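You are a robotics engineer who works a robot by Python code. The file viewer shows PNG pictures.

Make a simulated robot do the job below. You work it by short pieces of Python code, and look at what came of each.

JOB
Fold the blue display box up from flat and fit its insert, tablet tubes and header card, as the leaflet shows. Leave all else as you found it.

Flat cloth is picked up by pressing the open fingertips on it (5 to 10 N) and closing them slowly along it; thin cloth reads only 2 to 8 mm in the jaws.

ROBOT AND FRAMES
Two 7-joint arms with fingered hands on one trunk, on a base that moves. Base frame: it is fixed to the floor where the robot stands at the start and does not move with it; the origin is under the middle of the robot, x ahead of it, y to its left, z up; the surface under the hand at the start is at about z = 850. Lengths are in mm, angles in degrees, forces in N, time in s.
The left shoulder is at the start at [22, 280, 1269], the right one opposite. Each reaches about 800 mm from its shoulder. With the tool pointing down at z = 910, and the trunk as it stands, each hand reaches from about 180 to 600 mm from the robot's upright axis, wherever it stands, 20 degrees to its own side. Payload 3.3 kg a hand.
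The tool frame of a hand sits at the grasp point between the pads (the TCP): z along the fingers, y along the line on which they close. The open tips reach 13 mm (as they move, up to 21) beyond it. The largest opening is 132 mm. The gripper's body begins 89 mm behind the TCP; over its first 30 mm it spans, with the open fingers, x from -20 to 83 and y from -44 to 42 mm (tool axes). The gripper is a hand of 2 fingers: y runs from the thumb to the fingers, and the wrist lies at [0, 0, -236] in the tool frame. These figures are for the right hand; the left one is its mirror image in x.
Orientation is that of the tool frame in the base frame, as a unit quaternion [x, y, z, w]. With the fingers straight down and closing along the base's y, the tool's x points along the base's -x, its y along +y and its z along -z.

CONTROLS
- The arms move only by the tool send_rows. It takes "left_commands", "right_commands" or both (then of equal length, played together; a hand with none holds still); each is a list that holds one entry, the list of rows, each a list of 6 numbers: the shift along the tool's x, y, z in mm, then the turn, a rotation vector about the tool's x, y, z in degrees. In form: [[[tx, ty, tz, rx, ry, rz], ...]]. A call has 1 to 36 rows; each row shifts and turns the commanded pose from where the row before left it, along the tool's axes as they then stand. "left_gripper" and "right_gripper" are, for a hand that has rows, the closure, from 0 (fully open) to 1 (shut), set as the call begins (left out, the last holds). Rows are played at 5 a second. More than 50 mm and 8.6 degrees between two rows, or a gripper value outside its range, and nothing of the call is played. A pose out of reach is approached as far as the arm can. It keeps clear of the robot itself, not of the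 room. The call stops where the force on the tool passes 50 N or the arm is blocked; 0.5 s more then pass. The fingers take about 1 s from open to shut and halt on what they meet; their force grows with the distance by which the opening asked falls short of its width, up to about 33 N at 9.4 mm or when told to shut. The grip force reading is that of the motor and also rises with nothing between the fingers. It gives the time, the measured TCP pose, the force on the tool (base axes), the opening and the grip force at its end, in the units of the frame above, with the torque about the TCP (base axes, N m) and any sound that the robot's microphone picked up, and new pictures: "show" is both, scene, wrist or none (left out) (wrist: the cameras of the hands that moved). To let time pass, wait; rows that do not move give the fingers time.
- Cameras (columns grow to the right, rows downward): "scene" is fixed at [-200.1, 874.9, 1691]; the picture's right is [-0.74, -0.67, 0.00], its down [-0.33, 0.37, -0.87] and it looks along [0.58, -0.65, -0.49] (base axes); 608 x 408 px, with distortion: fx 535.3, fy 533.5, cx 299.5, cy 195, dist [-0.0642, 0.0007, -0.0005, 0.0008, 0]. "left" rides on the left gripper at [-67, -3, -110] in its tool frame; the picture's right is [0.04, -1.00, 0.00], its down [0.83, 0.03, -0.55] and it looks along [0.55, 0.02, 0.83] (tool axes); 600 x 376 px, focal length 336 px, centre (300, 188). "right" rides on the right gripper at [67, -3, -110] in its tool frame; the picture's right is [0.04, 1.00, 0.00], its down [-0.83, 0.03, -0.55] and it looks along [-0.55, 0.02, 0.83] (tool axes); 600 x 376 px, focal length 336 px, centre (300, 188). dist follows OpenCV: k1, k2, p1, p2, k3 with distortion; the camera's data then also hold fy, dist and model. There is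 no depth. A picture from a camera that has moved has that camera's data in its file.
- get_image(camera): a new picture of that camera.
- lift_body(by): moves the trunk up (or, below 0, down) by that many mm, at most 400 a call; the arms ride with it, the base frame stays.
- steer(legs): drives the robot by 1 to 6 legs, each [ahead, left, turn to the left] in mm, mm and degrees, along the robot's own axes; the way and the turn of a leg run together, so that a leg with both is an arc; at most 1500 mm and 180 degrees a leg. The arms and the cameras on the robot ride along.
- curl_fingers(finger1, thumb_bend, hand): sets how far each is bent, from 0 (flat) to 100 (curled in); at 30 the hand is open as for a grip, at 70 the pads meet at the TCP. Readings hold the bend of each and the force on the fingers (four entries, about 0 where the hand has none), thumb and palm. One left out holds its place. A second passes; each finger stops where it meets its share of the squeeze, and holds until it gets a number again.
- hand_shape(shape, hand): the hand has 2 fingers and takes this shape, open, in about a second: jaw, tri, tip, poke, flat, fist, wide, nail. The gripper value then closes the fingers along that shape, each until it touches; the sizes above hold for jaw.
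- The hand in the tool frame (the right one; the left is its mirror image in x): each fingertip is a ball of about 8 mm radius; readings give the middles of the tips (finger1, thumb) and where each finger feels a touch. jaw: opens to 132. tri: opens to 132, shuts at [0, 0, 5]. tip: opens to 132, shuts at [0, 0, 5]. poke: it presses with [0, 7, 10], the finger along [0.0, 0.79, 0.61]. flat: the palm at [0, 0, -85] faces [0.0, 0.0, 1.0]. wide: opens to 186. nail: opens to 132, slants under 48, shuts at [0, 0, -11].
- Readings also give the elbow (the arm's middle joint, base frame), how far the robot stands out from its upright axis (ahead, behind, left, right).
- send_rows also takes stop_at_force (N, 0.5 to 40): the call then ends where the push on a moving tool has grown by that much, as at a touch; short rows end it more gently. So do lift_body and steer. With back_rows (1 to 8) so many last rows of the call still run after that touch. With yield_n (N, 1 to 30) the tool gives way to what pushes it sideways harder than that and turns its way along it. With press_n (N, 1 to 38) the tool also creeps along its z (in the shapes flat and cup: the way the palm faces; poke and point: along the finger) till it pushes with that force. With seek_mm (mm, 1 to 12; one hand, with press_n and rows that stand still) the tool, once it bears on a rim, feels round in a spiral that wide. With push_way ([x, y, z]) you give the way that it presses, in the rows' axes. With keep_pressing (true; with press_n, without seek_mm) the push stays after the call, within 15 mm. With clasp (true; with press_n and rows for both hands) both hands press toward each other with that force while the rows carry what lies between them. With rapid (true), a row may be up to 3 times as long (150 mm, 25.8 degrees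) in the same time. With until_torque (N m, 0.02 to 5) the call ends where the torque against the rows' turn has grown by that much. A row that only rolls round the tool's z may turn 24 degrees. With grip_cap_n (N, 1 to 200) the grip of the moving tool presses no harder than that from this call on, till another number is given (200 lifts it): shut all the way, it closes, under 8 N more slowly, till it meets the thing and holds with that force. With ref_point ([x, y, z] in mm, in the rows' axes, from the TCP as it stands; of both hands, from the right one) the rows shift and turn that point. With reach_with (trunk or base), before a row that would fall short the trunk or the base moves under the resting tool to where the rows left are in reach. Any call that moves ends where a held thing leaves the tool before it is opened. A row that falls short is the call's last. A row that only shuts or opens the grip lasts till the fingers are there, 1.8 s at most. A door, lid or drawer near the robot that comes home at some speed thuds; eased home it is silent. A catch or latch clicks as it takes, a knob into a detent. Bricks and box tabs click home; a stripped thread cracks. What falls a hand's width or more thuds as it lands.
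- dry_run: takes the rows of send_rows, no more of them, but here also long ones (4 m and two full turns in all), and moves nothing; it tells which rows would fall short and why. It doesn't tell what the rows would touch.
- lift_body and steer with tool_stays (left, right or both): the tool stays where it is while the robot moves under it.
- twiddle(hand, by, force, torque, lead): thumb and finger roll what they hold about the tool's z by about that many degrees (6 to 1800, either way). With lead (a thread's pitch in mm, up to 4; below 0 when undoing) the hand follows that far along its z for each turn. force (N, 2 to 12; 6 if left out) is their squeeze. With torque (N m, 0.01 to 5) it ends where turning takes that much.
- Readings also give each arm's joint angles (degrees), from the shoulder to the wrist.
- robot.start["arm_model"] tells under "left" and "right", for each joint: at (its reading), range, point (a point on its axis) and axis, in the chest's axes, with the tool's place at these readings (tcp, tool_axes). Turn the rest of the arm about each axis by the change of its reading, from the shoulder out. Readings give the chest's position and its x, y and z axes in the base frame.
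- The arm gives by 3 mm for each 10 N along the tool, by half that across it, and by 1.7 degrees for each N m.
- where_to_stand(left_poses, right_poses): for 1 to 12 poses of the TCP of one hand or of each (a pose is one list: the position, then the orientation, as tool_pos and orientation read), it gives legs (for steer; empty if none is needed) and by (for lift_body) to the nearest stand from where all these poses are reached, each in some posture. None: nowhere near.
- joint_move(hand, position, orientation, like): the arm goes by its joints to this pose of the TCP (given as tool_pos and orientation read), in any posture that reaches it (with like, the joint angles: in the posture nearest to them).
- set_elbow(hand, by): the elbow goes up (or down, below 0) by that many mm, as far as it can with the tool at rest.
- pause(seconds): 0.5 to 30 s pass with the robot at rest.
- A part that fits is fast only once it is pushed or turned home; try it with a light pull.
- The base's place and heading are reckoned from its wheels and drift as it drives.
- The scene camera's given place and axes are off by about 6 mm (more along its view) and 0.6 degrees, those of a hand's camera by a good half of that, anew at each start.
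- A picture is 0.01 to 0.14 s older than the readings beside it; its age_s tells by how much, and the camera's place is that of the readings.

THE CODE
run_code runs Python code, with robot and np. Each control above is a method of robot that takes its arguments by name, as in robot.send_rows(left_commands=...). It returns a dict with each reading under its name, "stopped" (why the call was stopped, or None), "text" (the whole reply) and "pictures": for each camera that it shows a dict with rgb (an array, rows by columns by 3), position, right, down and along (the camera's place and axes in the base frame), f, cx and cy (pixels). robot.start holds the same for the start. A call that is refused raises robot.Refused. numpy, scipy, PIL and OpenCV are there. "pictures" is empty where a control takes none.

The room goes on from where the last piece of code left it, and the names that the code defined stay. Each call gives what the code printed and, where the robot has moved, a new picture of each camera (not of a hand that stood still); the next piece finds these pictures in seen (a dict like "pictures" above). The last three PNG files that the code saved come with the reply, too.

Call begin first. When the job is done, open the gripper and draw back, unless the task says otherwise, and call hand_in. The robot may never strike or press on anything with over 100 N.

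Request:
begin()

```text
The code runs in /workdir/runs/start0.
t: 0.0
left_tool_pos: [398.7, 260.1, 1161.2]
left_orientation: [0.0, 1.0, 0.0, -0.001]
left_force: [-0.3, -0.9, -0.8]
left_wrist_torque: [-0.01, -0.03, 0.02]
left_grip_width: 132.1
left_finger_force: 0.0
left_shape: jaw
left_bend: [30.0, 30.0]
left_finger forces: [0.0, 0.0, 0.1, 0.0, 0.0, 0.1]
left_fingertips: [[0.1, 73.6, 5.5], [0.4, -75.1, 4.7]]
left_joint angles: [136.0, 26.0, -117.9, 92.7, -83.7, 39.4, -121.2]
left_elbow: [223.5, 385.6, 1452.2]
right_tool_pos: [345.8, -30.1, 1115.1]
right_orientation: [0.0, 1.0, -0.001, -0.001]
right_force: [0.9, 0.7, -0.2]
right_wrist_torque: [0.0, -0.01, 0.0]
right_grip_width: 131.9
right_finger_force: 0.0
right_shape: jaw
right_bend: [30.0, 30.0]
right_finger forces: [0.0, 0.1, 0.0, 0.1, 0.0, 0.0]
right_fingertips: [[-0.2, 73.7, 4.9], [-0.4, -73.6, 4.9]]
right_joint angles: [122.1, -4.7, -96.0, 85.7, -83.7, 31.8, 90.4]
right_elbow: [267.9, -228.5, 1416.8]
trunk travel left (down, up): [-550.0, 211.0]
robot x, y, heading: [0.1, 0.9, -0.0]
stands out: [490.0, 280.0, 460.0, 335.0]
chest position: [8.2, 0.7, 1268.8]
chest axes: [[0.9999, 0.0, -0.0143], [0.0, 1.0, -0.0011], [0.0143, 0.0011, 0.9999]]
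at 0 s; pictures: scene, right, left
```

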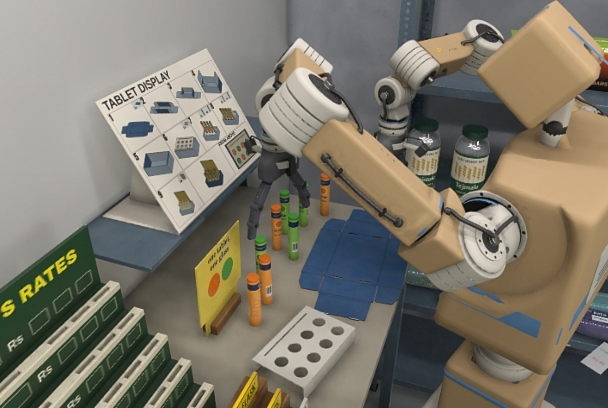

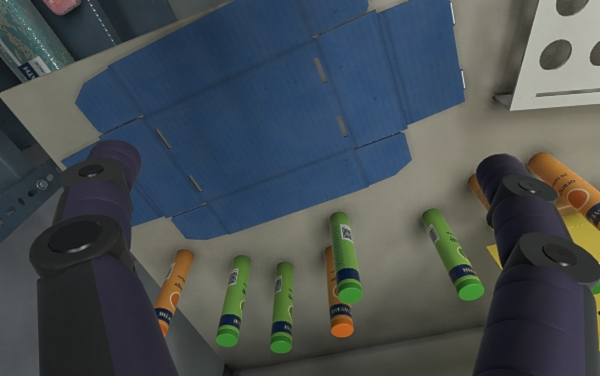

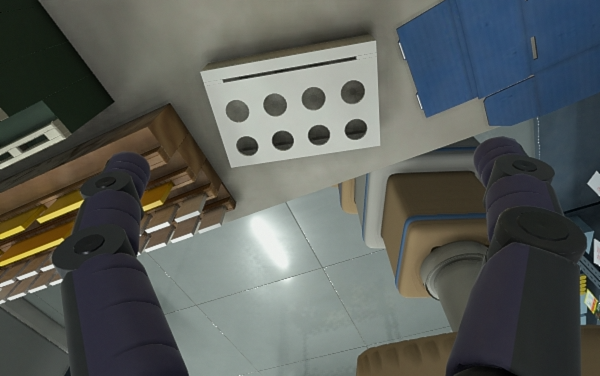

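```python
import numpy as np, cv2
from PIL import Image
print(robot.start.keys())
print(robot.start['arm_model'])
for k,p in robot.start['pictures'].items():
    print(k,{a:b for a,b in p.items() if a!='rgb'})
im=robot.start['pictures']['scene']['rgb']
Image.fromarray(im[40:240,80:280]).resize((1200,1200),Image.LANCZOS).save('leaf.png')
Image.fromarray(im[160:408,170:430]).resize((1300,1240),Image.LANCZOS).save('tab.png')
```

```text
dict_keys(['stopped', 'text', 't', 'left_tool_pos', 'left_orientation', 'left_force', 'left_wrist_torque', 'left_grip_width', 'left_finger_force', 'left_shape', 'left_bend', 'left_finger forces', 'left_fingertips', 'left_joint angles', 'left_elbow', 'right_tool_pos', 'right_orientation', 'right_force', 'right_wrist_torque', 'right_grip_width', 'right_finger_force', 'right_shape', 'right_bend', 'right_finger forces', 'right_fingertips', 'right_joint angles', 'right_elbow', 'trunk travel left (down, up)', 'robot x, y, heading', 'stands out', 'chest position', 'chest axes', 'pictures', 'arm_model'])
{'left': {'at': [136.04, 26.02, -117.94, 92.75, -83.74, 39.44, -121.21], 'range': [[-66.0, 170.0], [-23.0, 147.0], [-147.0, 147.0], [2.0, 144.0], [-84.0, 84.0], [-115.0, 115.0], [-172.0, 172.0]], 'point': [[15.2, 212.7, 1.2], [15.2, 278.8, 1.2], [69.5, 317.1, 58.0], [213.3, 383.9, 189.2], [345.8, 234.0, 192.4], [385.1, 257.4, 138.5], [386.0, 257.5, 83.5]], 'axis': [[0.0, -1.0, -0.0011], [-0.7225, -0.0008, 0.6914], [-0.6213, -0.438, -0.6497], [0.4961, 0.4219, -0.7589], [-0.6497, -0.3995, -0.6468], [-0.5185, 0.8551, -0.0074], [-0.0167, -0.0015, 0.9999]], 'slides': [False, False, False, False, False, False, False], 'tcp': [389.1, 257.8, -97.8], 'tool_axes': [[-0.9999, -0.0004, -0.0167], [-0.0004, 1.0, 0.0015], [0.0167, 0.0015, -0.9999]]}, 'right': {'at':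 [122.14, -4.67, -96.05, 85.7, -83.74, 31.84, 90.44], 'range': [[-66.0, 170.0], [-23.0, 147.0], [-147.0, 147.0], [2.0, 144.0], [-84.0, 84.0], [-115.0, 115.0], [-172.0, 172.0]], 'point': [[15.2, -215.6, 0.7], [15.2, -281.6, 0.6], [88.8, -274.6, 47.2], [260.1, -230.0, 152.2], [294.0, -32.9, 149.6], [332.3, -32.6, 90.1], [333.3, -32.5, 35.1]], 'axis': [[0.0, -1.0, -0.0011], [0.5351, 0.001, -0.8448], [0.842, 0.0808, 0.5335], [-0.5394, 0.1041, 0.8356], [0.8405, 0.0062, 0.5418], [-0.0079, 1.0, 0.0008], [0.0168, 0.0009, -0.9999]], 'slides': [False, False, False, False, False, False, False], 'tcp': [336.3, -32.4, -146.2], 'tool_axes': [[-0.9999, -0.0003, -0.0168], [-0.0003, 1.0, 0.0009], [0.0168, 0.0009, -0.9999]]}}
scene {'position': array([-200.1,  874.9, 1691. ]), 'right': array([-0.745 , -0.6671,  0.    ]), 'down': array([-0.3285,  0.3669, -0.8703]), 'along': array([ 0.5806, -0.6484, -0.4925]), 'f': 535.3, 'cx': 299.5, 'cy': 195.0, 'fy': 533.5, 'dist': array([-0.0642,  0.0007, -0.0005,  0.0008,  0.    ]), 'model': 'radial', 'age_s': 0.021}
right {'position': array([ 278.1,  -31.4, 1225.4]), 'right': array([-0.0422,  0.9992, -0.001 ]), 'down': array([0.833 , 0.0356, 0.5523]), 'along': array([ 0.5518,  0.0225, -0.8337]), 'f': 335.8, 'cx': 300.0, 'cy': 188.0, 'age_s': 0.042}
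left {'position': array([ 466. ,  258.1, 1270.6]), 'right': array([-0.0399, -0.9992,  0.0016]), 'down': array([-0.8312,  0.0341,  0.5548]), 'along': array([-0.5544,  0.0208, -0.8319]), 'f': 335.8, 'cx': 300.0, 'cy': 188.0, 'age_s': 0.041}
at 0 s; pictures: leaf.png, tab.png
```

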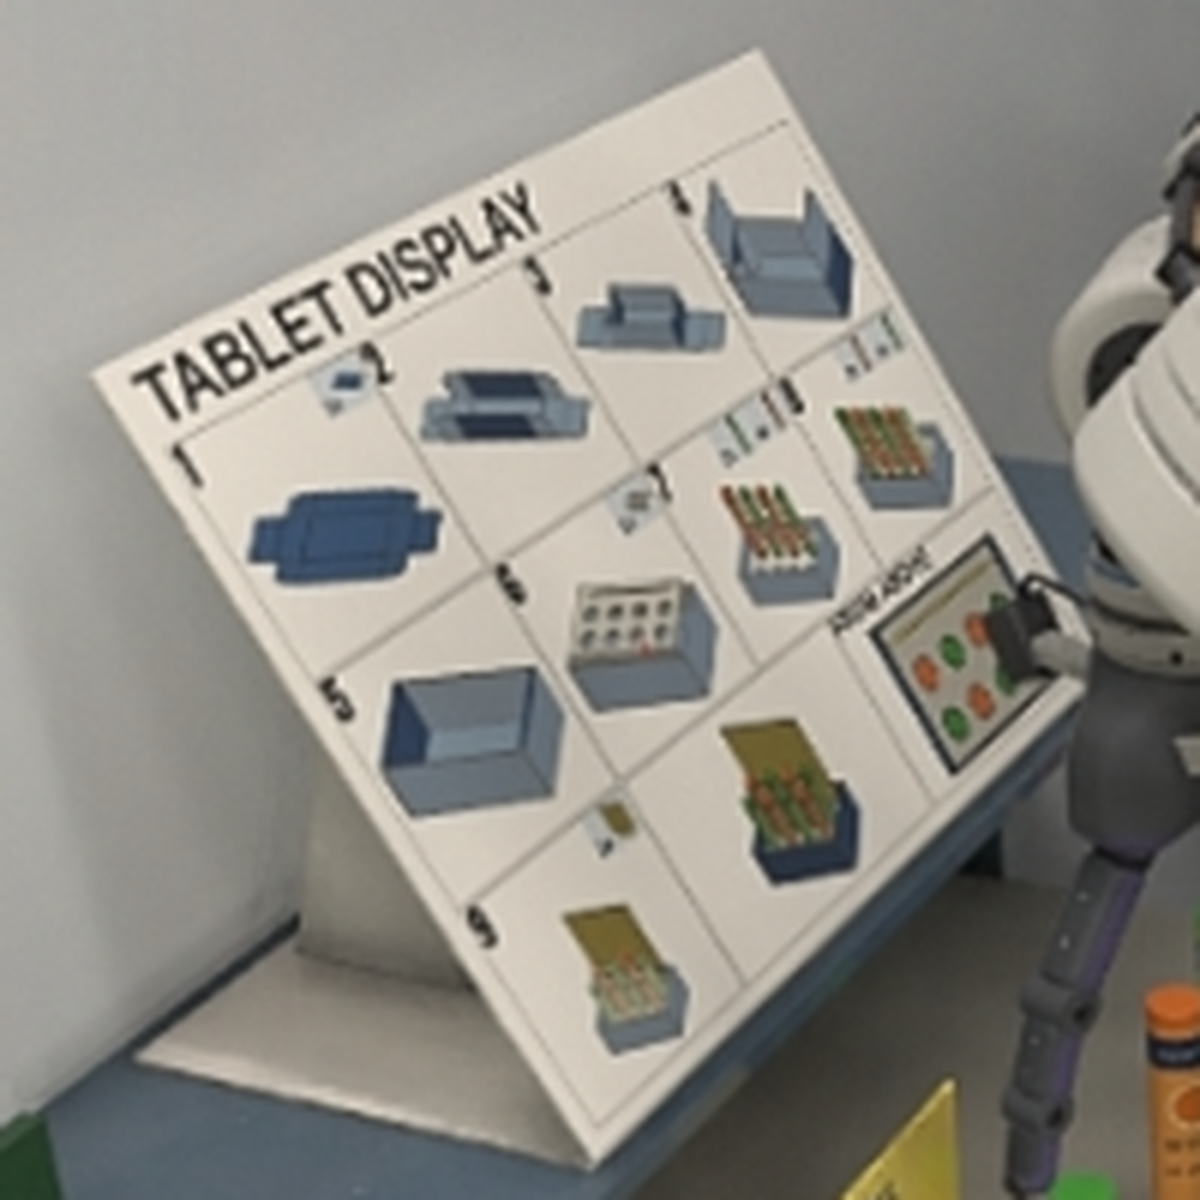

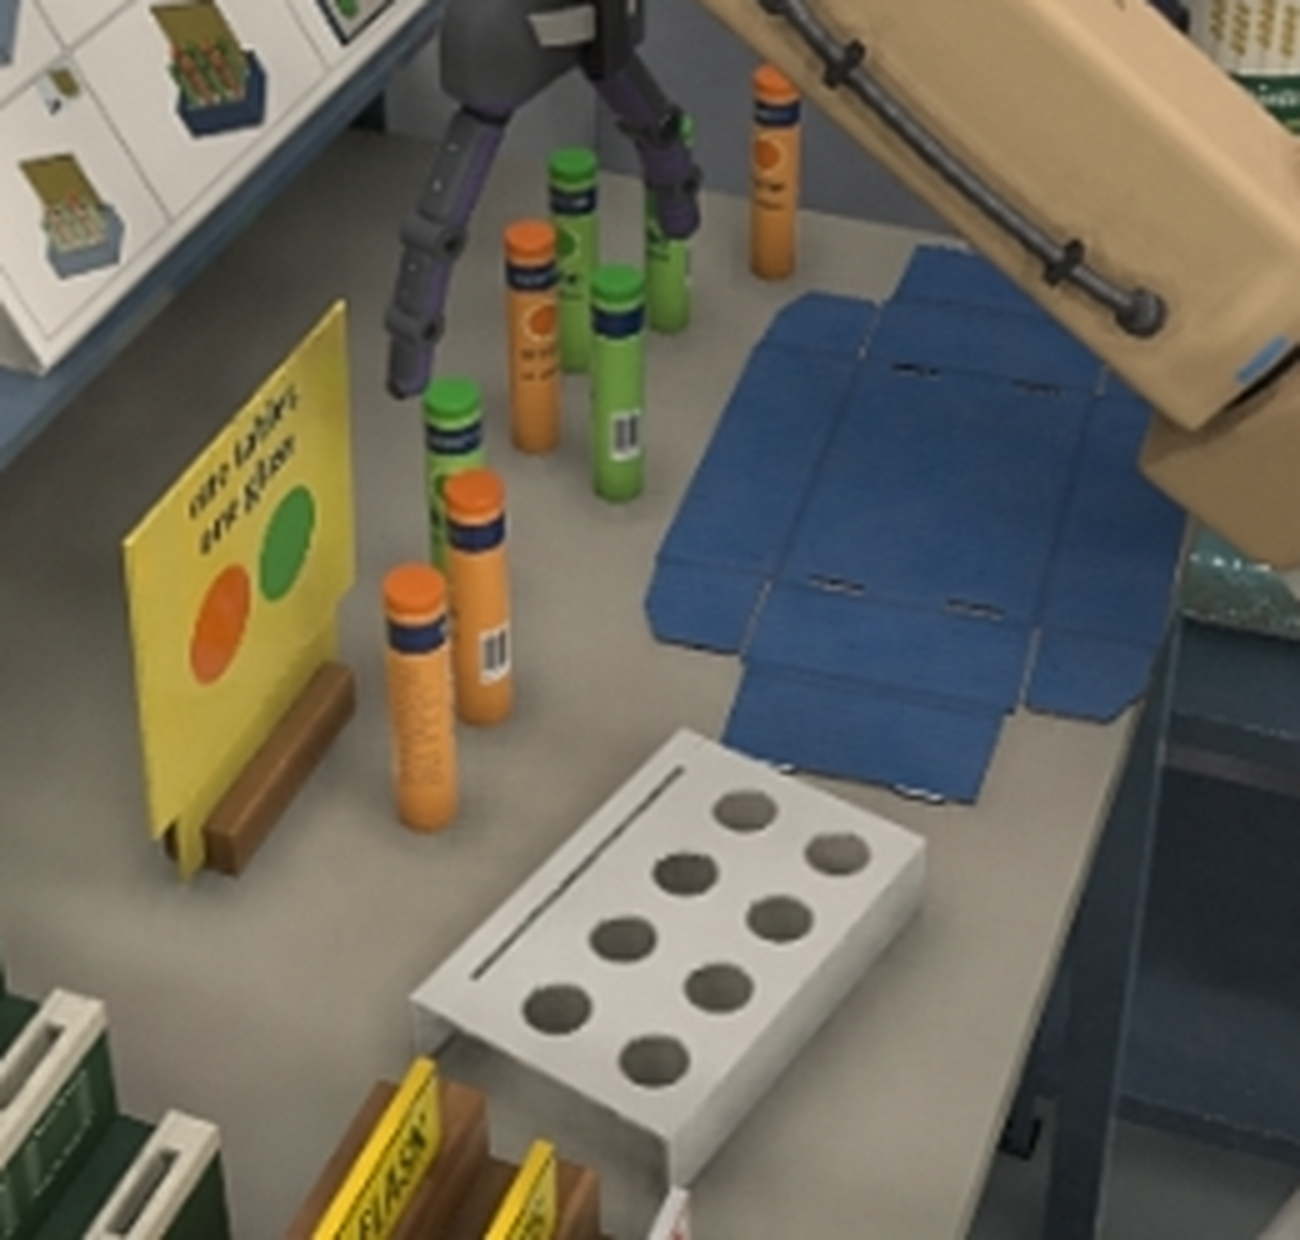

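```python
lib = r'''
import numpy as np, cv2
from PIL import Image, ImageDraw
from scipy.spatial.transform import Rotation as Rot, Slerp
np.set_printoptions(precision=1, suppress=True, linewidth=160)
def K_of(p): return np.array([[p['f'],0,p['cx']],[0,p.get('fy',p['f']),p['cy']],[0,0,1.]])
def Rc(p):
    M=np.array([p['right'],p['down'],p['along']],float)
    u,s,vt=np.linalg.svd(M); return u@vt
def proj(p,X):
    X=np.asarray(X,float); sh=X.shape[:-1]
    c=(X.reshape(-1,3)-p['position'])@Rc(p).T
    z=np.where(c[:,2]>1,c[:,2],np.nan)
    x=c[:,0]/z; y=c[:,1]/z
    if 'dist' in p:
        k1,k2,p1,p2,k3=p['dist']; r2=x*x+y*y; g=1+k1*r2+k2*r2*r2+k3*r2**3
        x,y=x*g+2*p1*x*y+p2*(r2+2*x*x), y*g+p1*(r2+2*y*y)+2*p2*x*y
    return np.stack([p['f']*x+p['cx'],p.get('fy',p['f'])*y+p['cy']],-1).reshape(sh+(2,))
def ray(p,uv):
    uv=np.array(uv,float)
    if 'dist' in p:
        x,y=cv2.undistortPoints(uv.reshape(1,1,2),K_of(p),np.array(p['dist'],float)).ravel()
    else:
        x,y=(uv[0]-p['cx'])/p['f'],(uv[1]-p['cy'])/p['f']
    d=Rc(p).T@np.array([x,y,1.]); return d/np.linalg.norm(d)
def onz(p,uv,z):
    d=ray(p,uv); return p['position']+d*(z-p['position'][2])/d[2]
def onplane(p,uv,P0,n):
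    d=ray(p,uv); n=np.asarray(n,float); return p['position']+d*((np.asarray(P0)-p['position'])@n)/(d@n)
def tri(obs):
    A=np.zeros((3,3));b=np.zeros(3)
    for p,uv in obs:
        d=ray(p,uv);M=np.eye(3)-np.outer(d,d);A+=M;b+=M@p['position']
    X=np.linalg.solve(A,b)
    return X,[float(np.round(np.linalg.norm(proj(p,X)-uv),1)) for p,uv in obs]
def rect(p,z,x0,x1,y0,y1,s=2,grid=50,name=None):
    # top view: up=+x, left=+y
    xs=x1-np.arange(int((x1-x0)*s))/s; ys=y1-np.arange(int((y1-y0)*s))/s
    X,Y=np.meshgrid(xs,ys,indexing='ij')
    uv=proj(p,np.stack([X,Y,np.full_like(X,z)],-1)).astype(np.float32)
    uv=np.nan_to_num(uv,nan=-10)
    im=cv2.remap(np.ascontiguousarray(p['rgb']),uv[...,0],uv[...,1],cv2.INTER_CUBIC)
    if grid:
        ov=im.copy()
        for x in range(int(np.ceil(x0/grid))*grid,int(x1),grid):
            r=int((x1-x)*s); cv2.line(ov,(0,r),(im.shape[1],r),(255,255,0),1)
        for y in range(int(np.ceil(y0/grid))*grid,int(y1),grid):
            c=int((y1-y)*s); cv2.line(ov,(c,0),(c,im.shape[0]),(255,255,0),1)
        im=cv2.addWeighted(ov,.35,im,.65,0)
        for x in range(int(np.ceil(x0/grid))*grid,int(x1),grid):
            cv2.putText(im,str(x),(2,int((x1-x)*s)-2),0,.45,(255,255,0),1)
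        for y in range(int(np.ceil(y0/grid))*grid,int(y1),grid):
            cv2.putText(im,str(y),(int((y1-y)*s)+2,14),0,.45,(255,255,0),1)
    if name: Image.fromarray(im).save(name)
    return im
def zoom(p,x0,y0,x1,y1,s=4,name='z.png',grid=20,gain=1.0,marks=None):
    rgb=p['rgb'] if isinstance(p,dict) else p
    im=cv2.resize(np.ascontiguousarray(rgb[y0:y1,x0:x1]),None,fx=s,fy=s,interpolation=cv2.INTER_CUBIC)
    if gain!=1: im=np.clip(255*(im/255.)**(1/gain),0,255).astype(np.uint8)
    if grid:
        for x in range(int(np.ceil(x0/grid))*grid,x1,grid):
            c=int((x-x0+.5)*s); cv2.line(im,(c,0),(c,8),(255,255,0),1); cv2.putText(im,str(x),(c-12,20),0,.4,(255,255,0),1)
            for y in range(int(np.ceil(y0/grid))*grid,y1,grid):
                cv2.circle(im,(c,int((y-y0+.5)*s)),1,(255,255,0),-1)
        for y in range(int(np.ceil(y0/grid))*grid,y1,grid):
            r=int((y-y0+.5)*s); cv2.line(im,(0,r),(8,r),(255,255,0),1); cv2.putText(im,str(y),(10,r+4),0,.4,(255,255,0),1)
    if marks is not None:
        for u,v in np.asarray(marks).reshape(-1,2):
            if np.isfinite(u): cv2.drawMarker(im,(int((u-x0+.5)*s),int((v-y0+.5)*s)),(255,0,0),cv2.MARKER_CROSS,10,1)
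    if name: Image.fromarray(im).save(name)
    return im
'''
open('lib1.py','w').write(lib); exec(lib)
P0=robot.start['pictures']
rect(P0['scene'],850,100,800,-450,550,s=1.3,name='a.png');
rect(P0['right'],850,150,700,-400,300,s=1.8,name='b.png');
rect(P0['left'],850,100,650,-100,600,s=1.8,name='c.png');
```

```text
at 0 s; pictures: a.png, b.png, c.png
```

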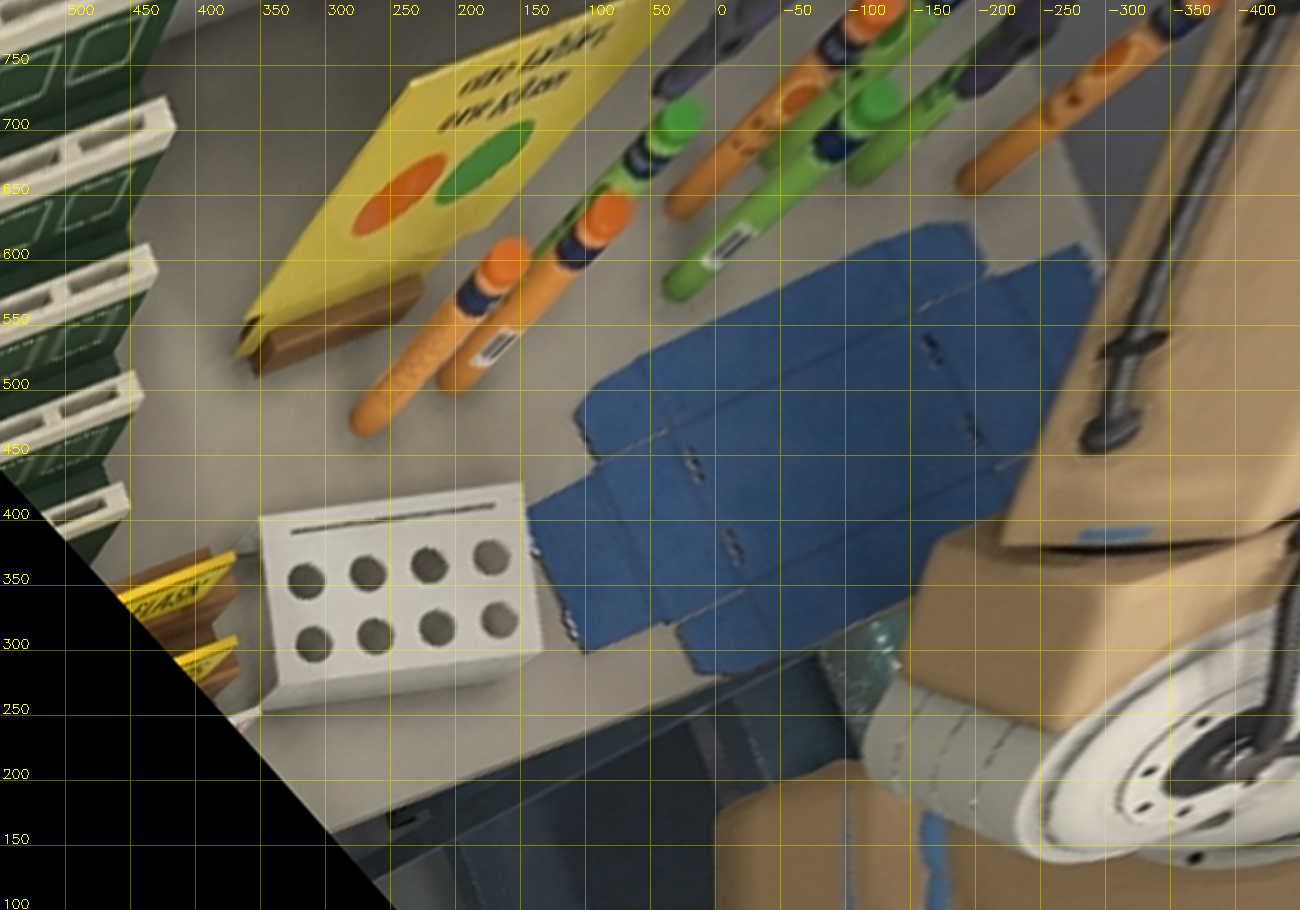

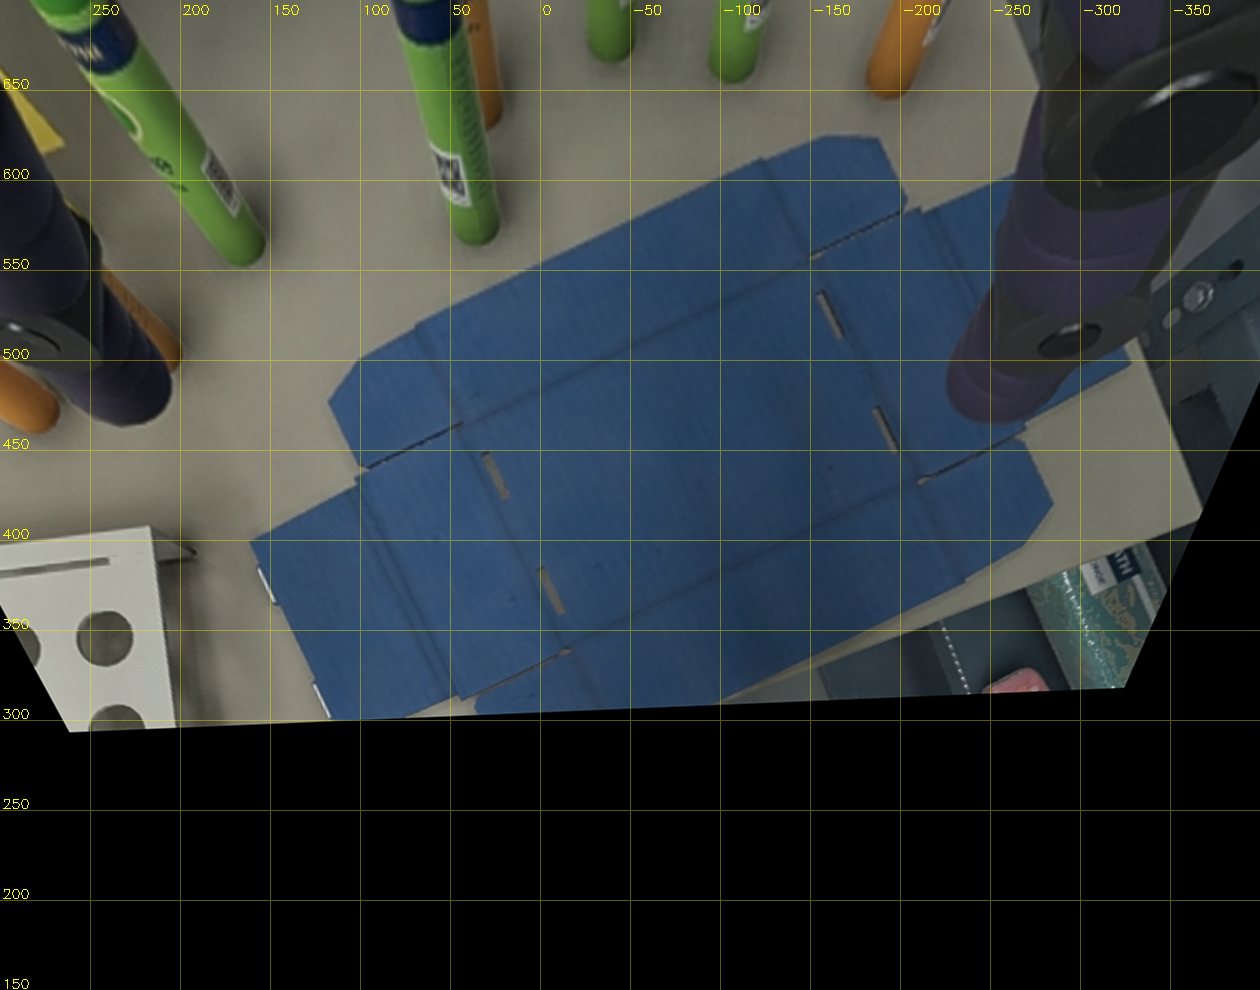

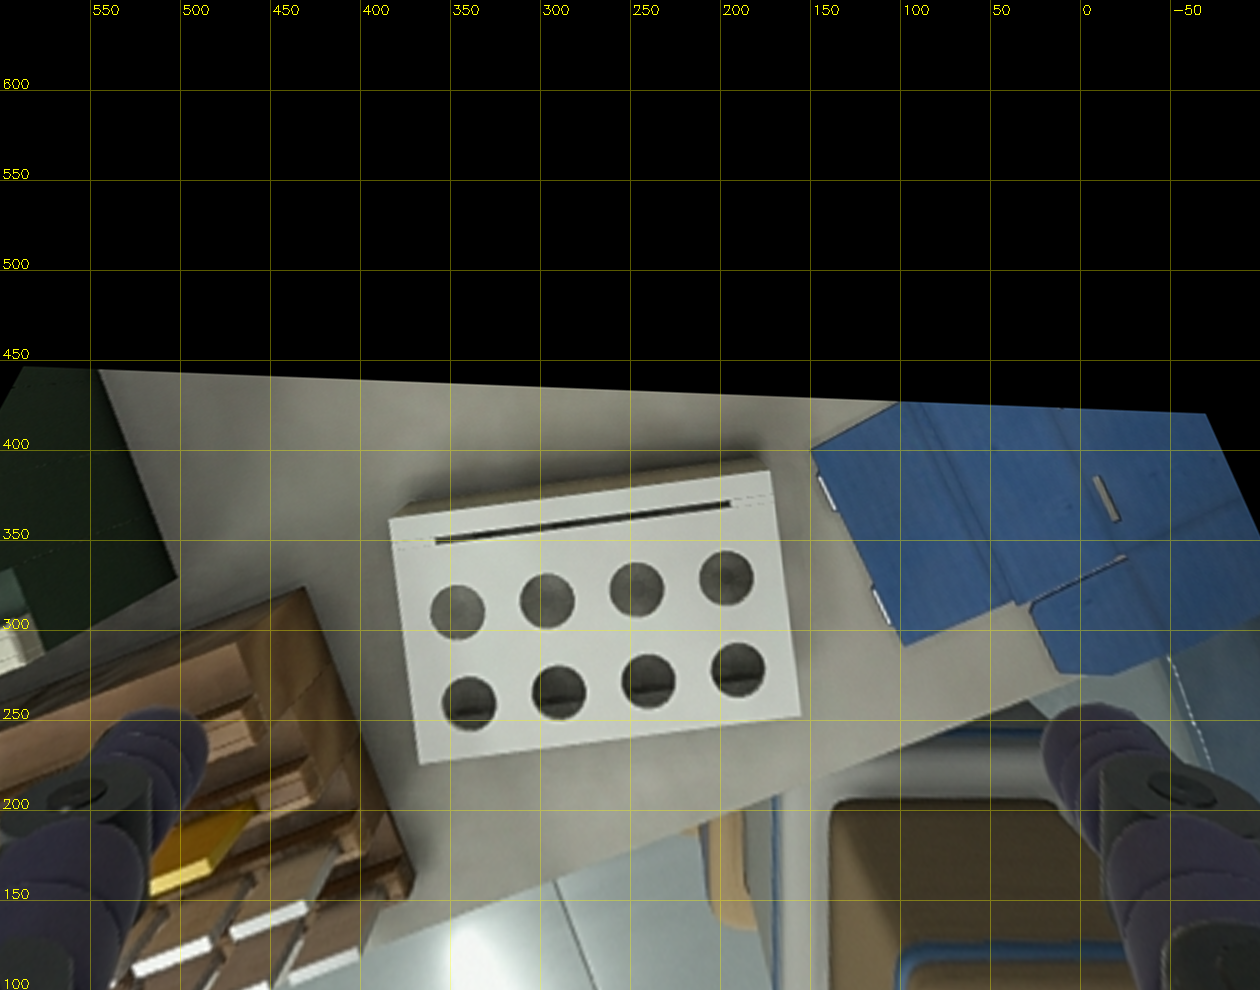

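```python
lib2 = r'''
S={'last':None}
LOG=[]
def upd(r):
    if r is not None and 'left_tool_pos' in r: S['last']=r
    return r
def pose(h,r=None):
    r=r or S['last']; return np.array(r[h+'_tool_pos'],float),Rot.from_quat(r[h+'_orientation'])
def show(r=None,hands=('left','right')):
    r=r or S['last']
    print('t',r['t'],'stopped:',r['stopped'], {k:v for k,v in r.items() if 'sound' in k or 'heard' in k})
    for h in hands:
        p,R=pose(h,r); M=R.as_matrix()
        print(' ',h,p,'y',np.round(M[:,1],2).tolist(),'z',np.round(M[:,2],2).tolist(),'F',r[h+'_force'],'w',r[h+'_grip_width'],'g',r[h+'_finger_force'],'J',np.round(r[h+'_joint angles']).astype(int).tolist())
def Rzy(z,y):
    z=np.array(z,float); z/=np.linalg.norm(z); y=np.array(y,float); y=y-z*(y@z); y/=np.linalg.norm(y)
    return Rot.from_matrix(np.stack([np.cross(y,z),y,z],1))
def Rz(a): return Rot.from_euler('z',a,degrees=True)
def Rax(ax,a):
    ax=np.array(ax,float); return Rot.from_rotvec(ax/np.linalg.norm(ax)*np.radians(a))
DOWN={'right':Rot.from_quat([0,1,0,0]),'left':Rot.from_quat([1,0,0,0])}  # camera on the near side
def ori(h,yaw=0,pitch=0,roll=0):
    # pitch>0: fingers lean forward (in the yawed frame); roll about the fingers
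    return Rz(yaw)*Rax([0,1,0],-pitch)*Rz(roll)*DOWN[h]
def interp(p0,R0,p1,R1,mm=30,deg=7,n=None):
    rv=(R0.inv()*R1).as_rotvec()
    if n is None: n=max(1,int(np.ceil(max(np.linalg.norm(p1-p0)/mm,np.degrees(np.linalg.norm(rv))/deg)-1e-9)))
    return [(p0+(p1-p0)*(i/n),R0*Rot.from_rotvec(rv*i/n)) for i in range(1,n+1)]
def torows(p0,R0,poses):
    rows=[]
    for p,R in poses:
        rows.append([float(v) for v in list(R0.inv().apply(p-p0))+list(np.degrees((R0.inv()*R).as_rotvec()))]); p0,R0=p,R
    return rows
def path(p0,R0,wps,mm=30,deg=7):
    out=[]
    for p,R in wps:
        p=p0 if p is None else np.array(p,float); R=R0 if R is None else R
        out+=interp(p0,R0,p,R,mm,deg); p0,R0=p,R
    return out
def dry(h,wps):
    p0,R0=pose(h); rows=torows(p0,R0,path(p0,R0,wps,mm=100,deg=25))
    r=robot.dry_run(**{h+'_commands':[rows]}); print(r['text']); return r
def go(h,wps,mm=30,deg=7,grip=None,quiet=False,hold=0,**kw):
    p0,R0=pose(h); ps=path(p0,R0,wps,mm,deg); rows=torows(p0,R0,ps)+[[0.]*6]*hold
    r=None
    for i in range(0,len(rows),36):
        a={h+'_commands':[rows[i:i+36]]}
        if grip is not None and i==0: a[h+'_gripper']=float(grip)
        r=upd(robot.send_rows(**a,**kw)); LOG.append(r['text'])
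        if r['stopped']: break
    if not quiet:
        show(r,(h,)); print('   err',pose(h)[0]-ps[-1][0], round(np.degrees((pose(h)[1].inv()*ps[-1][1]).magnitude()),1))
    return r
def mv(h,p=None,R=None,**kw): return go(h,[(p,R)],**kw)
def pic(c):
    r=robot.get_image(camera=c); upd(r); return r['pictures'][c]
'''
open('lib2.py','w').write(lib2); exec(lib2)
upd(robot.start)
dry('right',[([400,10,1210],ori('right',22,42))])
```

```text
every row is in reach
right fingertips at the last pose, as now bent (base frame): [[373.0, 79.0, 1208.0], [429.0, -58.0, 1207.0]]
at 0 s; pictures: scene
```

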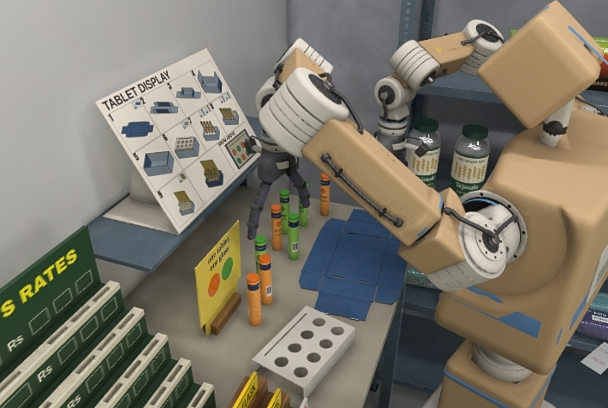

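```python
r=mv('right',[440,10,1210],ori('right',22,42))
pL1=pic('right')
Image.fromarray(pL1['rgb'][::-1,::-1]).resize((1500,940),Image.LANCZOS).save('a.png')
print(r['text'])
```

```text
t 2.5 stopped: None {}
  right [ 437.4    9.1 1212. ] y [-0.37, 0.93, -0.0] z [0.62, 0.25, -0.74] F [0.0, 1.2, 0.4] w 131.9 g 0.0 J [139, 2, -102, 105, -62, 1, 87]
   err [-2.6 -0.9  2. ] 0.2
t: 2.5
left_tool_pos: [398.8, 259.9, 1160.8]
left_orientation: [0.0, 1.0, -0.001, -0.001]
left_force: [0.1, -0.5, 0.2]
left_wrist_torque: [-0.01, -0.01, -0.04]
left_grip_width: 132.1
left_finger_force: 0.0
left_shape: jaw
left_bend: [30.0, 30.0]
left_finger forces: [0.0, 0.1, 0.0, 0.0, 0.0, 0.0]
left_fingertips: [[0.1, 73.6, 5.5], [0.4, -75.1, 4.7]]
left_joint angles: [136.0, 26.0, -118.0, 92.5, -83.8, 39.5, -121.4]
left_elbow: [222.3, 385.0, 1455.8]
right_tool_pos: [437.4, 9.1, 1212.0]
right_orientation: [-0.178, 0.916, 0.067, 0.352]
right_force: [0.0, 1.2, 0.4]
right_wrist_torque: [0.0, -0.01, 0.0]
right_grip_width: 131.9
right_finger_force: 0.0
right_shape: jaw
right_bend: [30.0, 30.0]
right_finger forces: [0.1, 0.0, 0.1, 0.1, 0.0, 0.1]
right_fingertips: [[-0.2, 73.7, 4.9], [-0.4, -73.6, 4.9]]
right_joint angles: [138.7, 2.3, -102.2, 105.4, -62.3, 1.4, 86.8]
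right_elbow: [222.7, -264.7, 1481.4]
right joints allow a turn about the tool's z of: [90.0, -270.0]
trunk travel left (down, up): [-550.0, 211.0]
robot x, y, heading: [0.1, 0.9, -0.0]
stands out: [491.0, 280.0, 460.0, 337.0]
chest position: [7.9, 0.5, 1268.3]
chest axes: [[0.9999, 0.0, -0.0142], [0.0, 1.0, -0.001], [0.0142, 0.0009, 0.9999]]
at 2 s; pictures: scene, right, a.png
```

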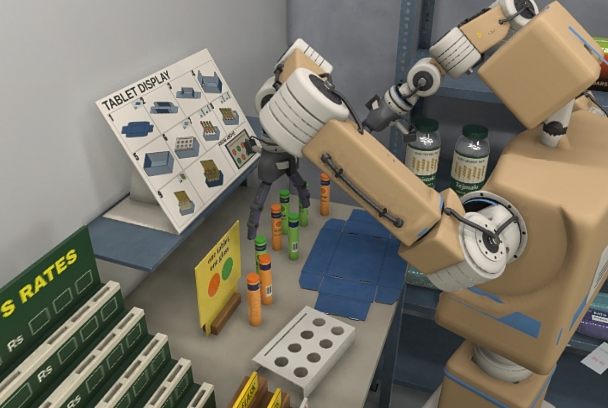

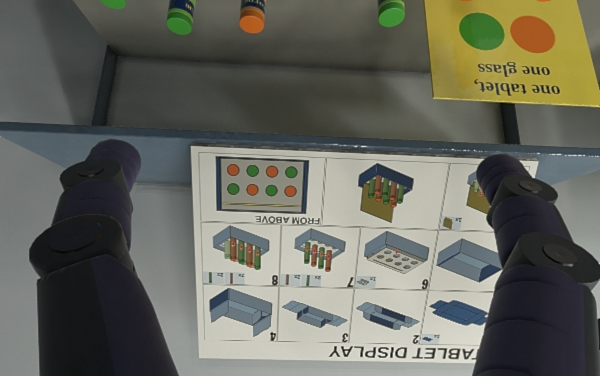

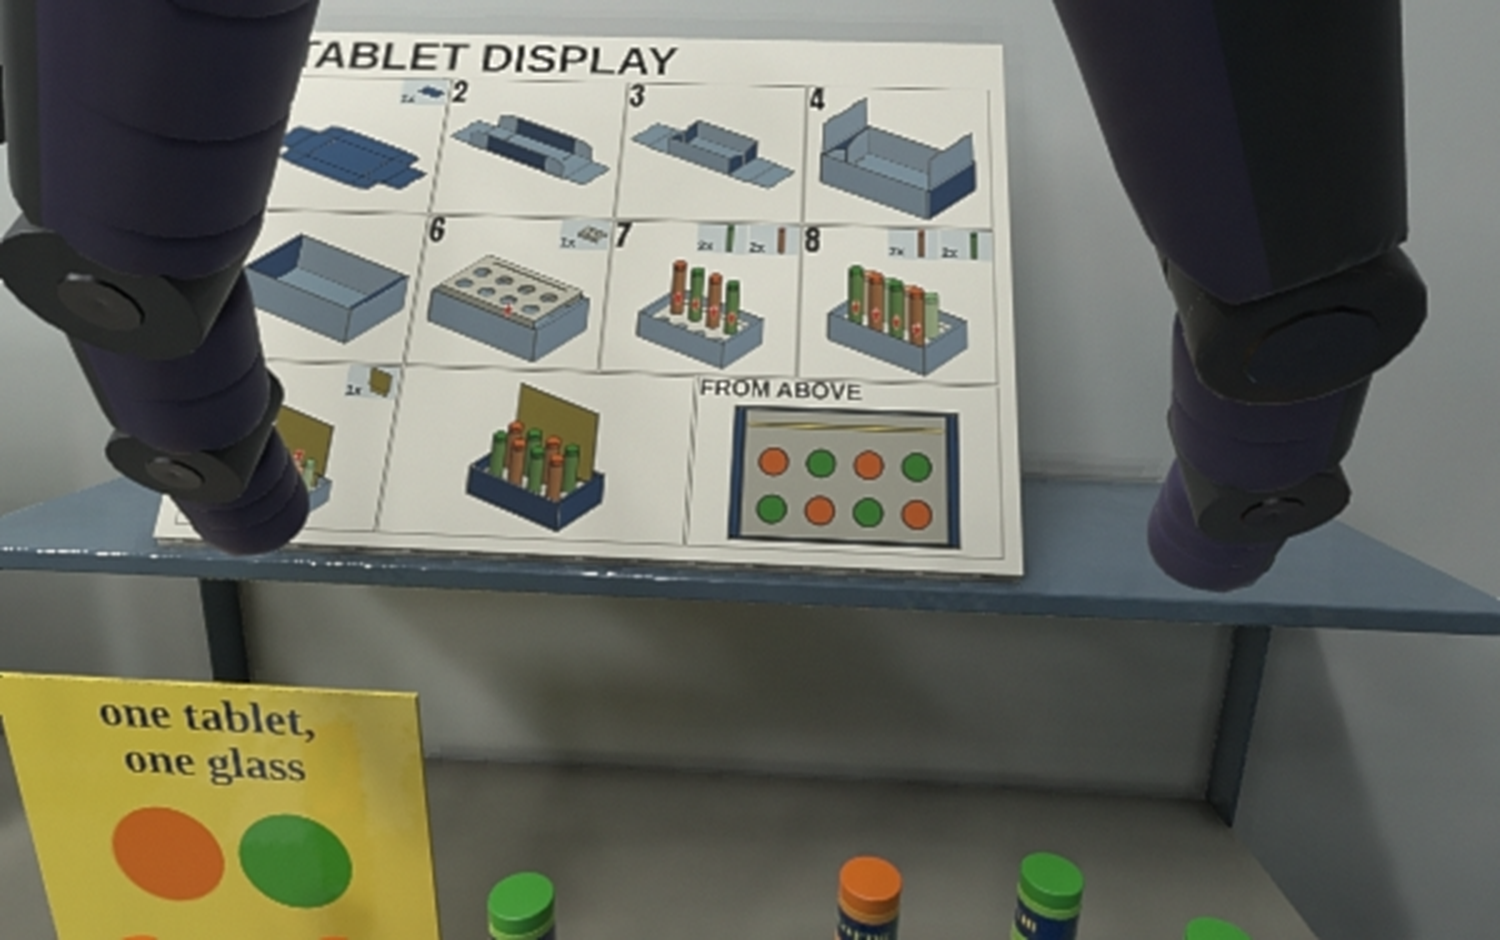

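```python
def up(u,v,s=2.5): return (599-(u/s-.3), 375-(v/s-.3))
sc=P0['scene']
TR=tri([(pL1,up(1003,45)),(sc,(80+760/6-.5,40+48/6-.5))]);print(TR)
BL=tri([(pL1,up(155,540)),(sc,(80+595/6-.5,40+1165/6-.5))]);print(BL)
print(tri([(pL1,up(417,693)),(sc,(170+343/5-.5,160+300/5-.5))]))
print(tri([(pL1,up(870,875)),(sc,(170+530/5-.5,160+235/5-.5))]))
```

```text
(array([ 853.7,   42.8, 1363.8]), [1.2, 0.6])
(array([ 564.4,  378.9, 1104.1]), [0.9, 0.5])
(array([ 568.5,  219.1, 1060.5]), [1.4, 0.6])
(array([637.3,  31.7, 984.1]), [1.1, 0.4])
at 2 s; pictures: none, as the robot has not moved
```

```python
p,R=pose('left')
r=go('left',[(p+[0,0,50],Rz(90)*R),(p+[0,0,80],Rz(180)*R)],deg=8)
dry('left',[([560,215,1320],ori('left',20,25))])
```

```text
t 7.8 stopped: None {}
  left [ 398.5  261.3 1242.9] y [-0.0, -1.0, -0.0] z [0.0, 0.0, -1.0] F [0.2, 0.3, -0.1] w 132.1 g 0.0 J [152, 13, -140, 82, -76, 62, 49]
   err [-0.3  1.4  2.1] 0.2
left hand would fall short: row 2 (row 2: joint 3, 5 at its end (1 is at the shoulder); short by 70.0 mm and 12.0 degrees; another posture of the arm reaches the last pose; with reach_with the robot looks for a place from which the rows are in reach)
left fingertips at the last pose, as now bent (base frame): [[587.0, 145.0, 1316.0], [535.0, 285.0, 1316.0]]
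at 8 s; pictures: scene, left
```

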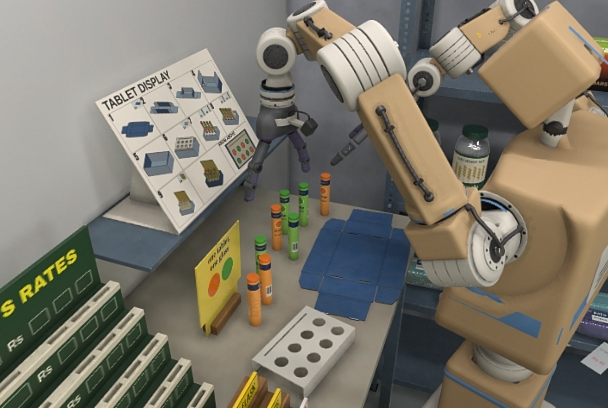

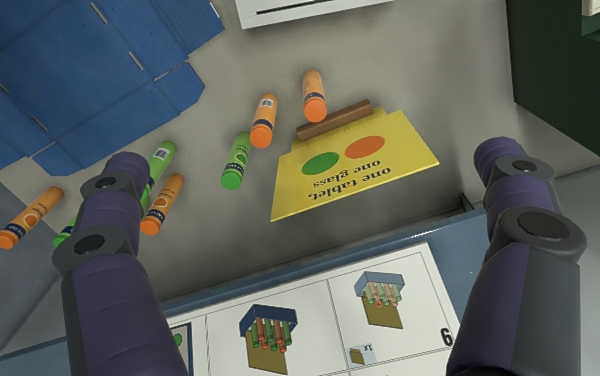

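```python
pA=seen['left']
dry('left',[([555,235,1250],ori('left',20,48))])
r=mv('left',[555,235,1250],ori('left',20,48))
pL2=pic('left')
Image.fromarray(pL2['rgb'][::-1,::-1]).resize((1800,1128),Image.LANCZOS).save('a.png')
```

```text
every row is in reach
left fingertips at the last pose, as now bent (base frame): [[583.0, 165.0, 1247.0], [531.0, 305.0, 1247.0]]
t 9.9 stopped: None {}
  left [ 553.3  234.8 1251.1] y [0.34, -0.94, -0.0] z [0.7, 0.26, -0.67] F [-0.4, 0.0, -0.1] w 132.1 g 0.0 J [145, 9, -129, 93, -67, 4, 96]
   err [-1.7 -0.2  1.1] 0.3
at 10 s; pictures: scene, left, a.png
```

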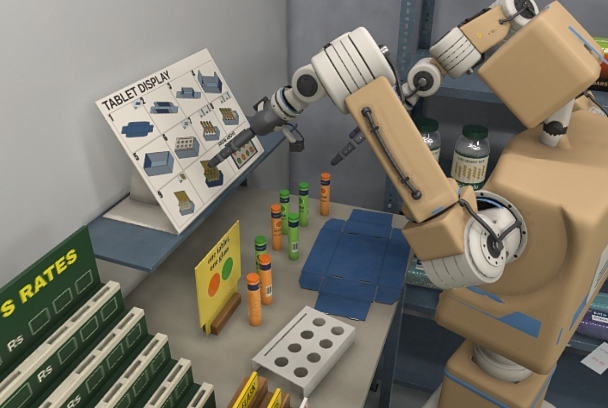

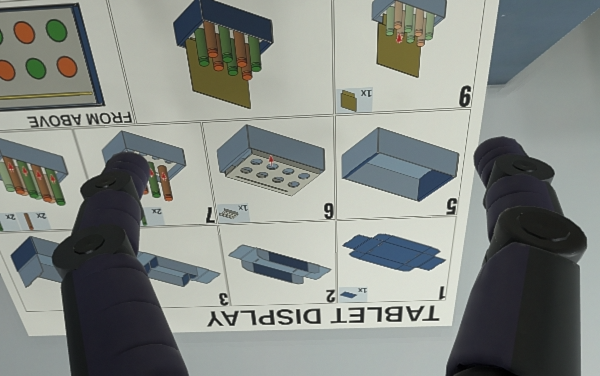

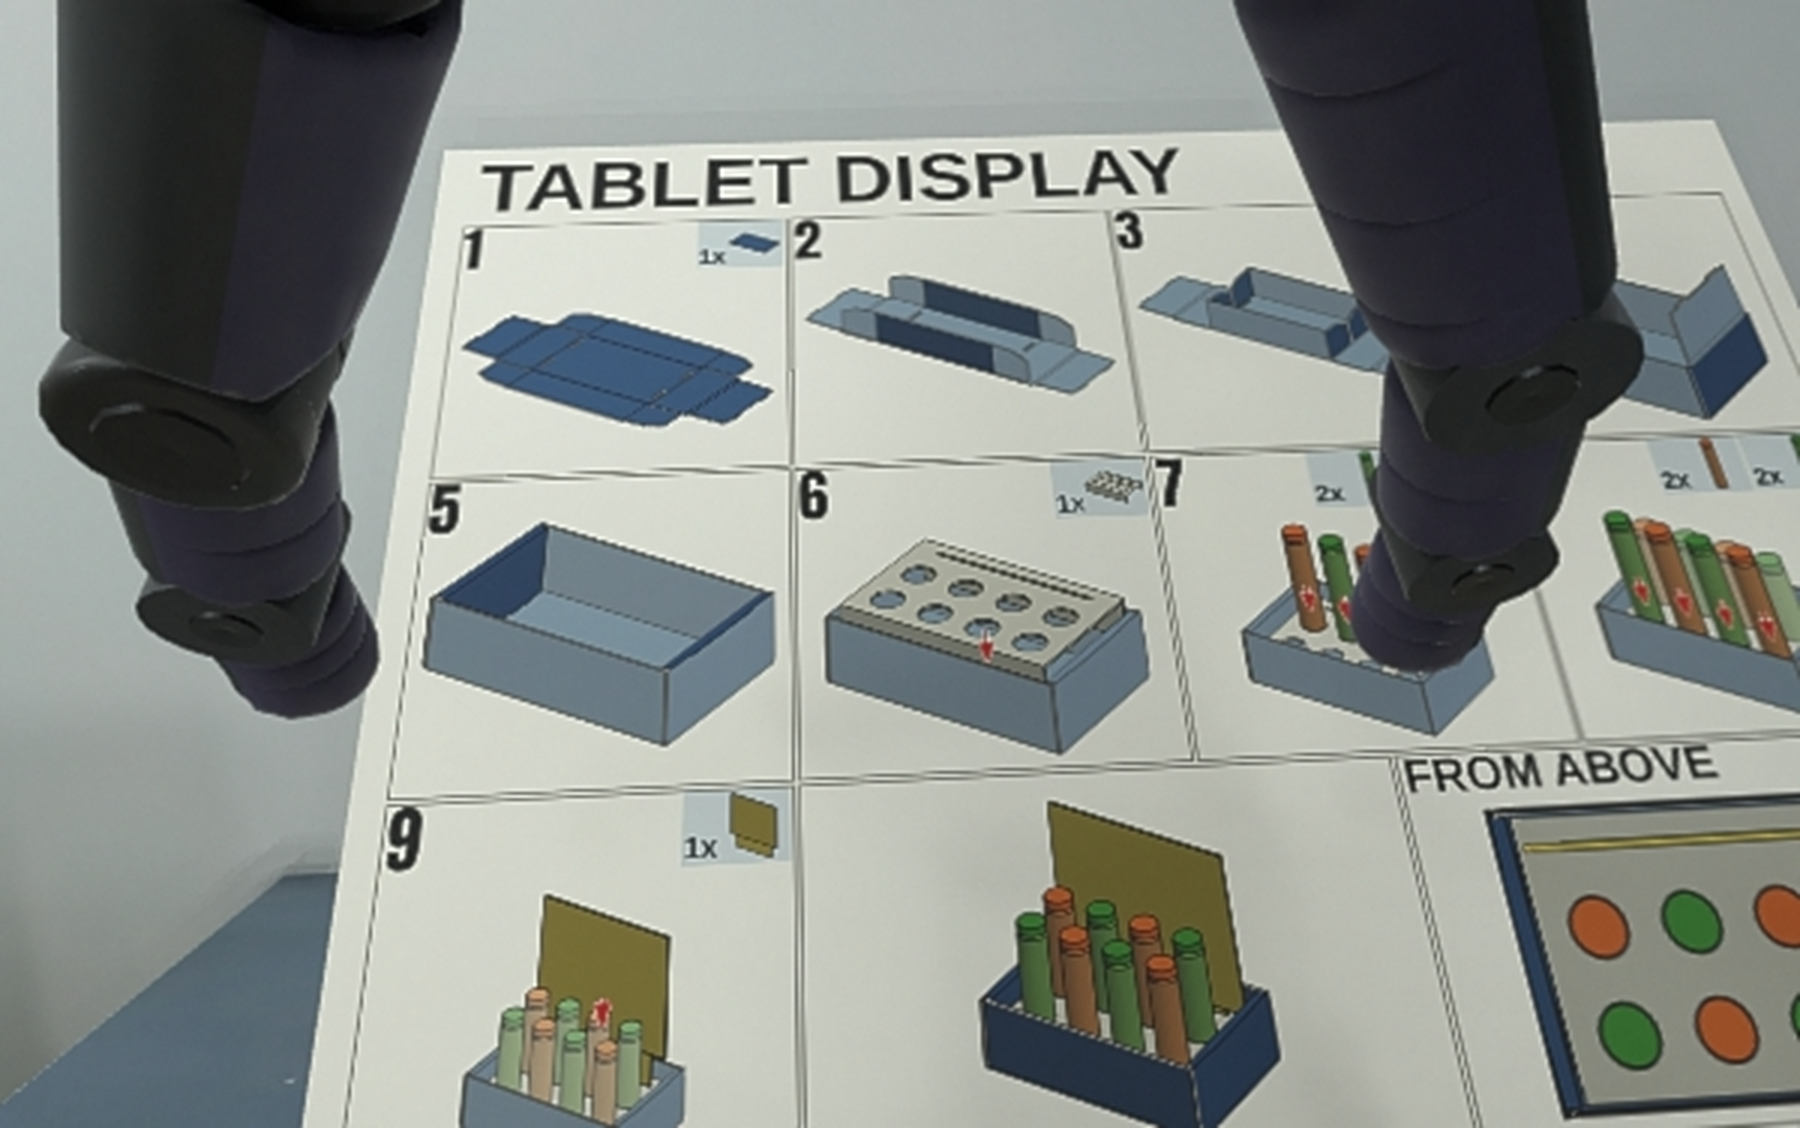

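```python
r=mv('left',[400,270,1130],ori('left',10,0))
r=upd(robot.lift_body(by=100)); show(r); print(r['trunk travel left (down, up)'], r['chest position'])
dry('right',[([450,-84,1060],ori('right',25,-25))])
dry('left',[([330,270,1050],ori('left',8,-25))])
```

```text
t 12.6 stopped: None {}
  left [ 399.2  266.3 1127.9] y [0.18, -0.98, 0.01] z [0.0, -0.01, -1.0] F [0.1, 0.8, 0.3] w 132.1 g 0.1 J [139, 26, -130, 99, -69, 39, 76]
   err [-0.8 -3.7 -2.1] 0.4
t 14.4 stopped: None {}
  left [ 399.5  268.1 1228.5] y [0.18, -0.98, 0.01] z [-0.0, -0.01, -1.0] F [-0.1, 0.3, 0.5] w 132.1 g 0.1 J [130, 30, -115, 95, -84, 33, 71]
  right [ 437.7    7.9 1310.2] y [-0.37, 0.93, -0.0] z [0.62, 0.25, -0.74] F [0.8, -0.9, -0.2] w 131.9 g 0.0 J [122, 3, -82, 102, -84, -8, 80]
[-650.0, 111.0] [5.0, 1.4, 1367.4]
right hand would fall short: row 2, 3 (row 2: the arm would meet the robot's body; short by 5.0 mm and 1.0 degrees; no clear posture reaches the last pose from here; it does with the base 71.0 mm ahead and 71.0 to the left; it does with the tool turned by [26.0, -11.0, -9.0] degrees about the base axes; with reach_with the robot looks for a place from which the rows are in reach)
right fingertips at the last pose, as now bent (base frame): [[417.0, -16.0, 1057.0], [480.0, -150.0, 1056.0]]
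every row is in reach
left fingertips at the last pose, as now bent (base frame): [[339.0, 196.0, 1046.0], [318.0, 344.0, 1047.0]]
at 14 s; pictures: scene, right, left
```

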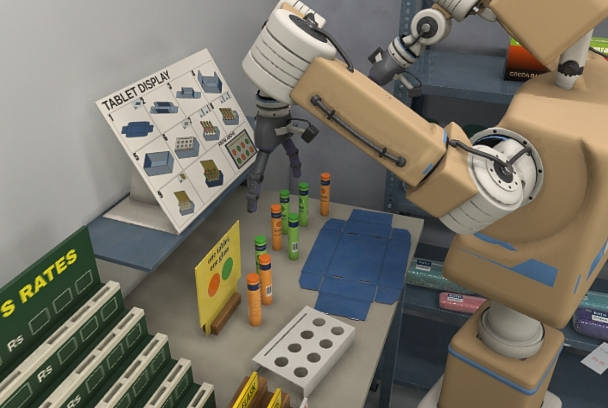

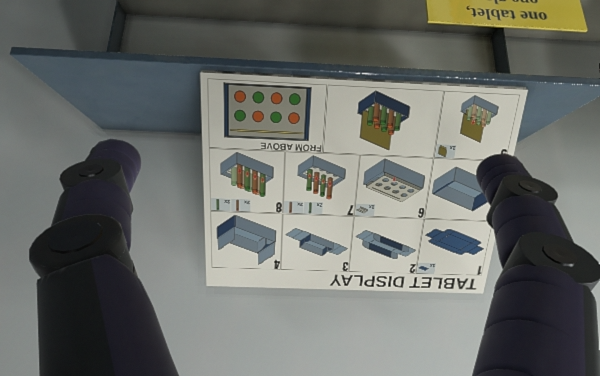

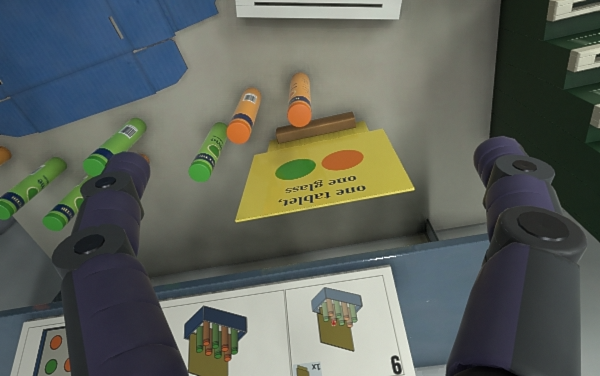

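```python
dry('right',[([390,-105,1040],ori('right',25,-10))])
r=mv('right',[390,-105,1040],ori('right',25,-10))
r=upd(robot.hand_shape(shape='wide',hand='right'))
pB=pic('right')
r=mv('left',[310,265,1040],ori('left',8,-20))
pI=pic('left')
rect(pB,852,230,680,-380,220,s=2.4,name='a.png');
Image.fromarray(pI['rgb'][::-1,::-1]).resize((1500,940),Image.LANCZOS).save('b.png')
```

```text
every row is in reach
right fingertips at the last pose, as now bent (base frame): [[358.0, -36.0, 1036.0], [421.0, -170.0, 1035.0]]
t 16.9 stopped: None {}
  right [ 390.4 -102.3 1040.8] y [-0.42, 0.91, 0.01] z [-0.16, -0.07, -0.99] F [1.0, -0.6, -0.3] w 131.9 g 0.1 J [102, -4, -119, 72, -71, 28, 49]
   err [0.4 2.7 0.8] 0.3
t 20.0 stopped: None {}
  left [ 308.8  265.4 1039.4] y [0.14, -0.99, -0.0] z [-0.34, -0.05, -0.94] F [0.3, -0.4, 1.0] w 132.1 g 0.0 J [105, 31, -125, 102, -67, 27, 75]
   err [-1.2  0.4 -0.6] 0.4
at 20 s; pictures: scene, right, left, a.png, b.png
```

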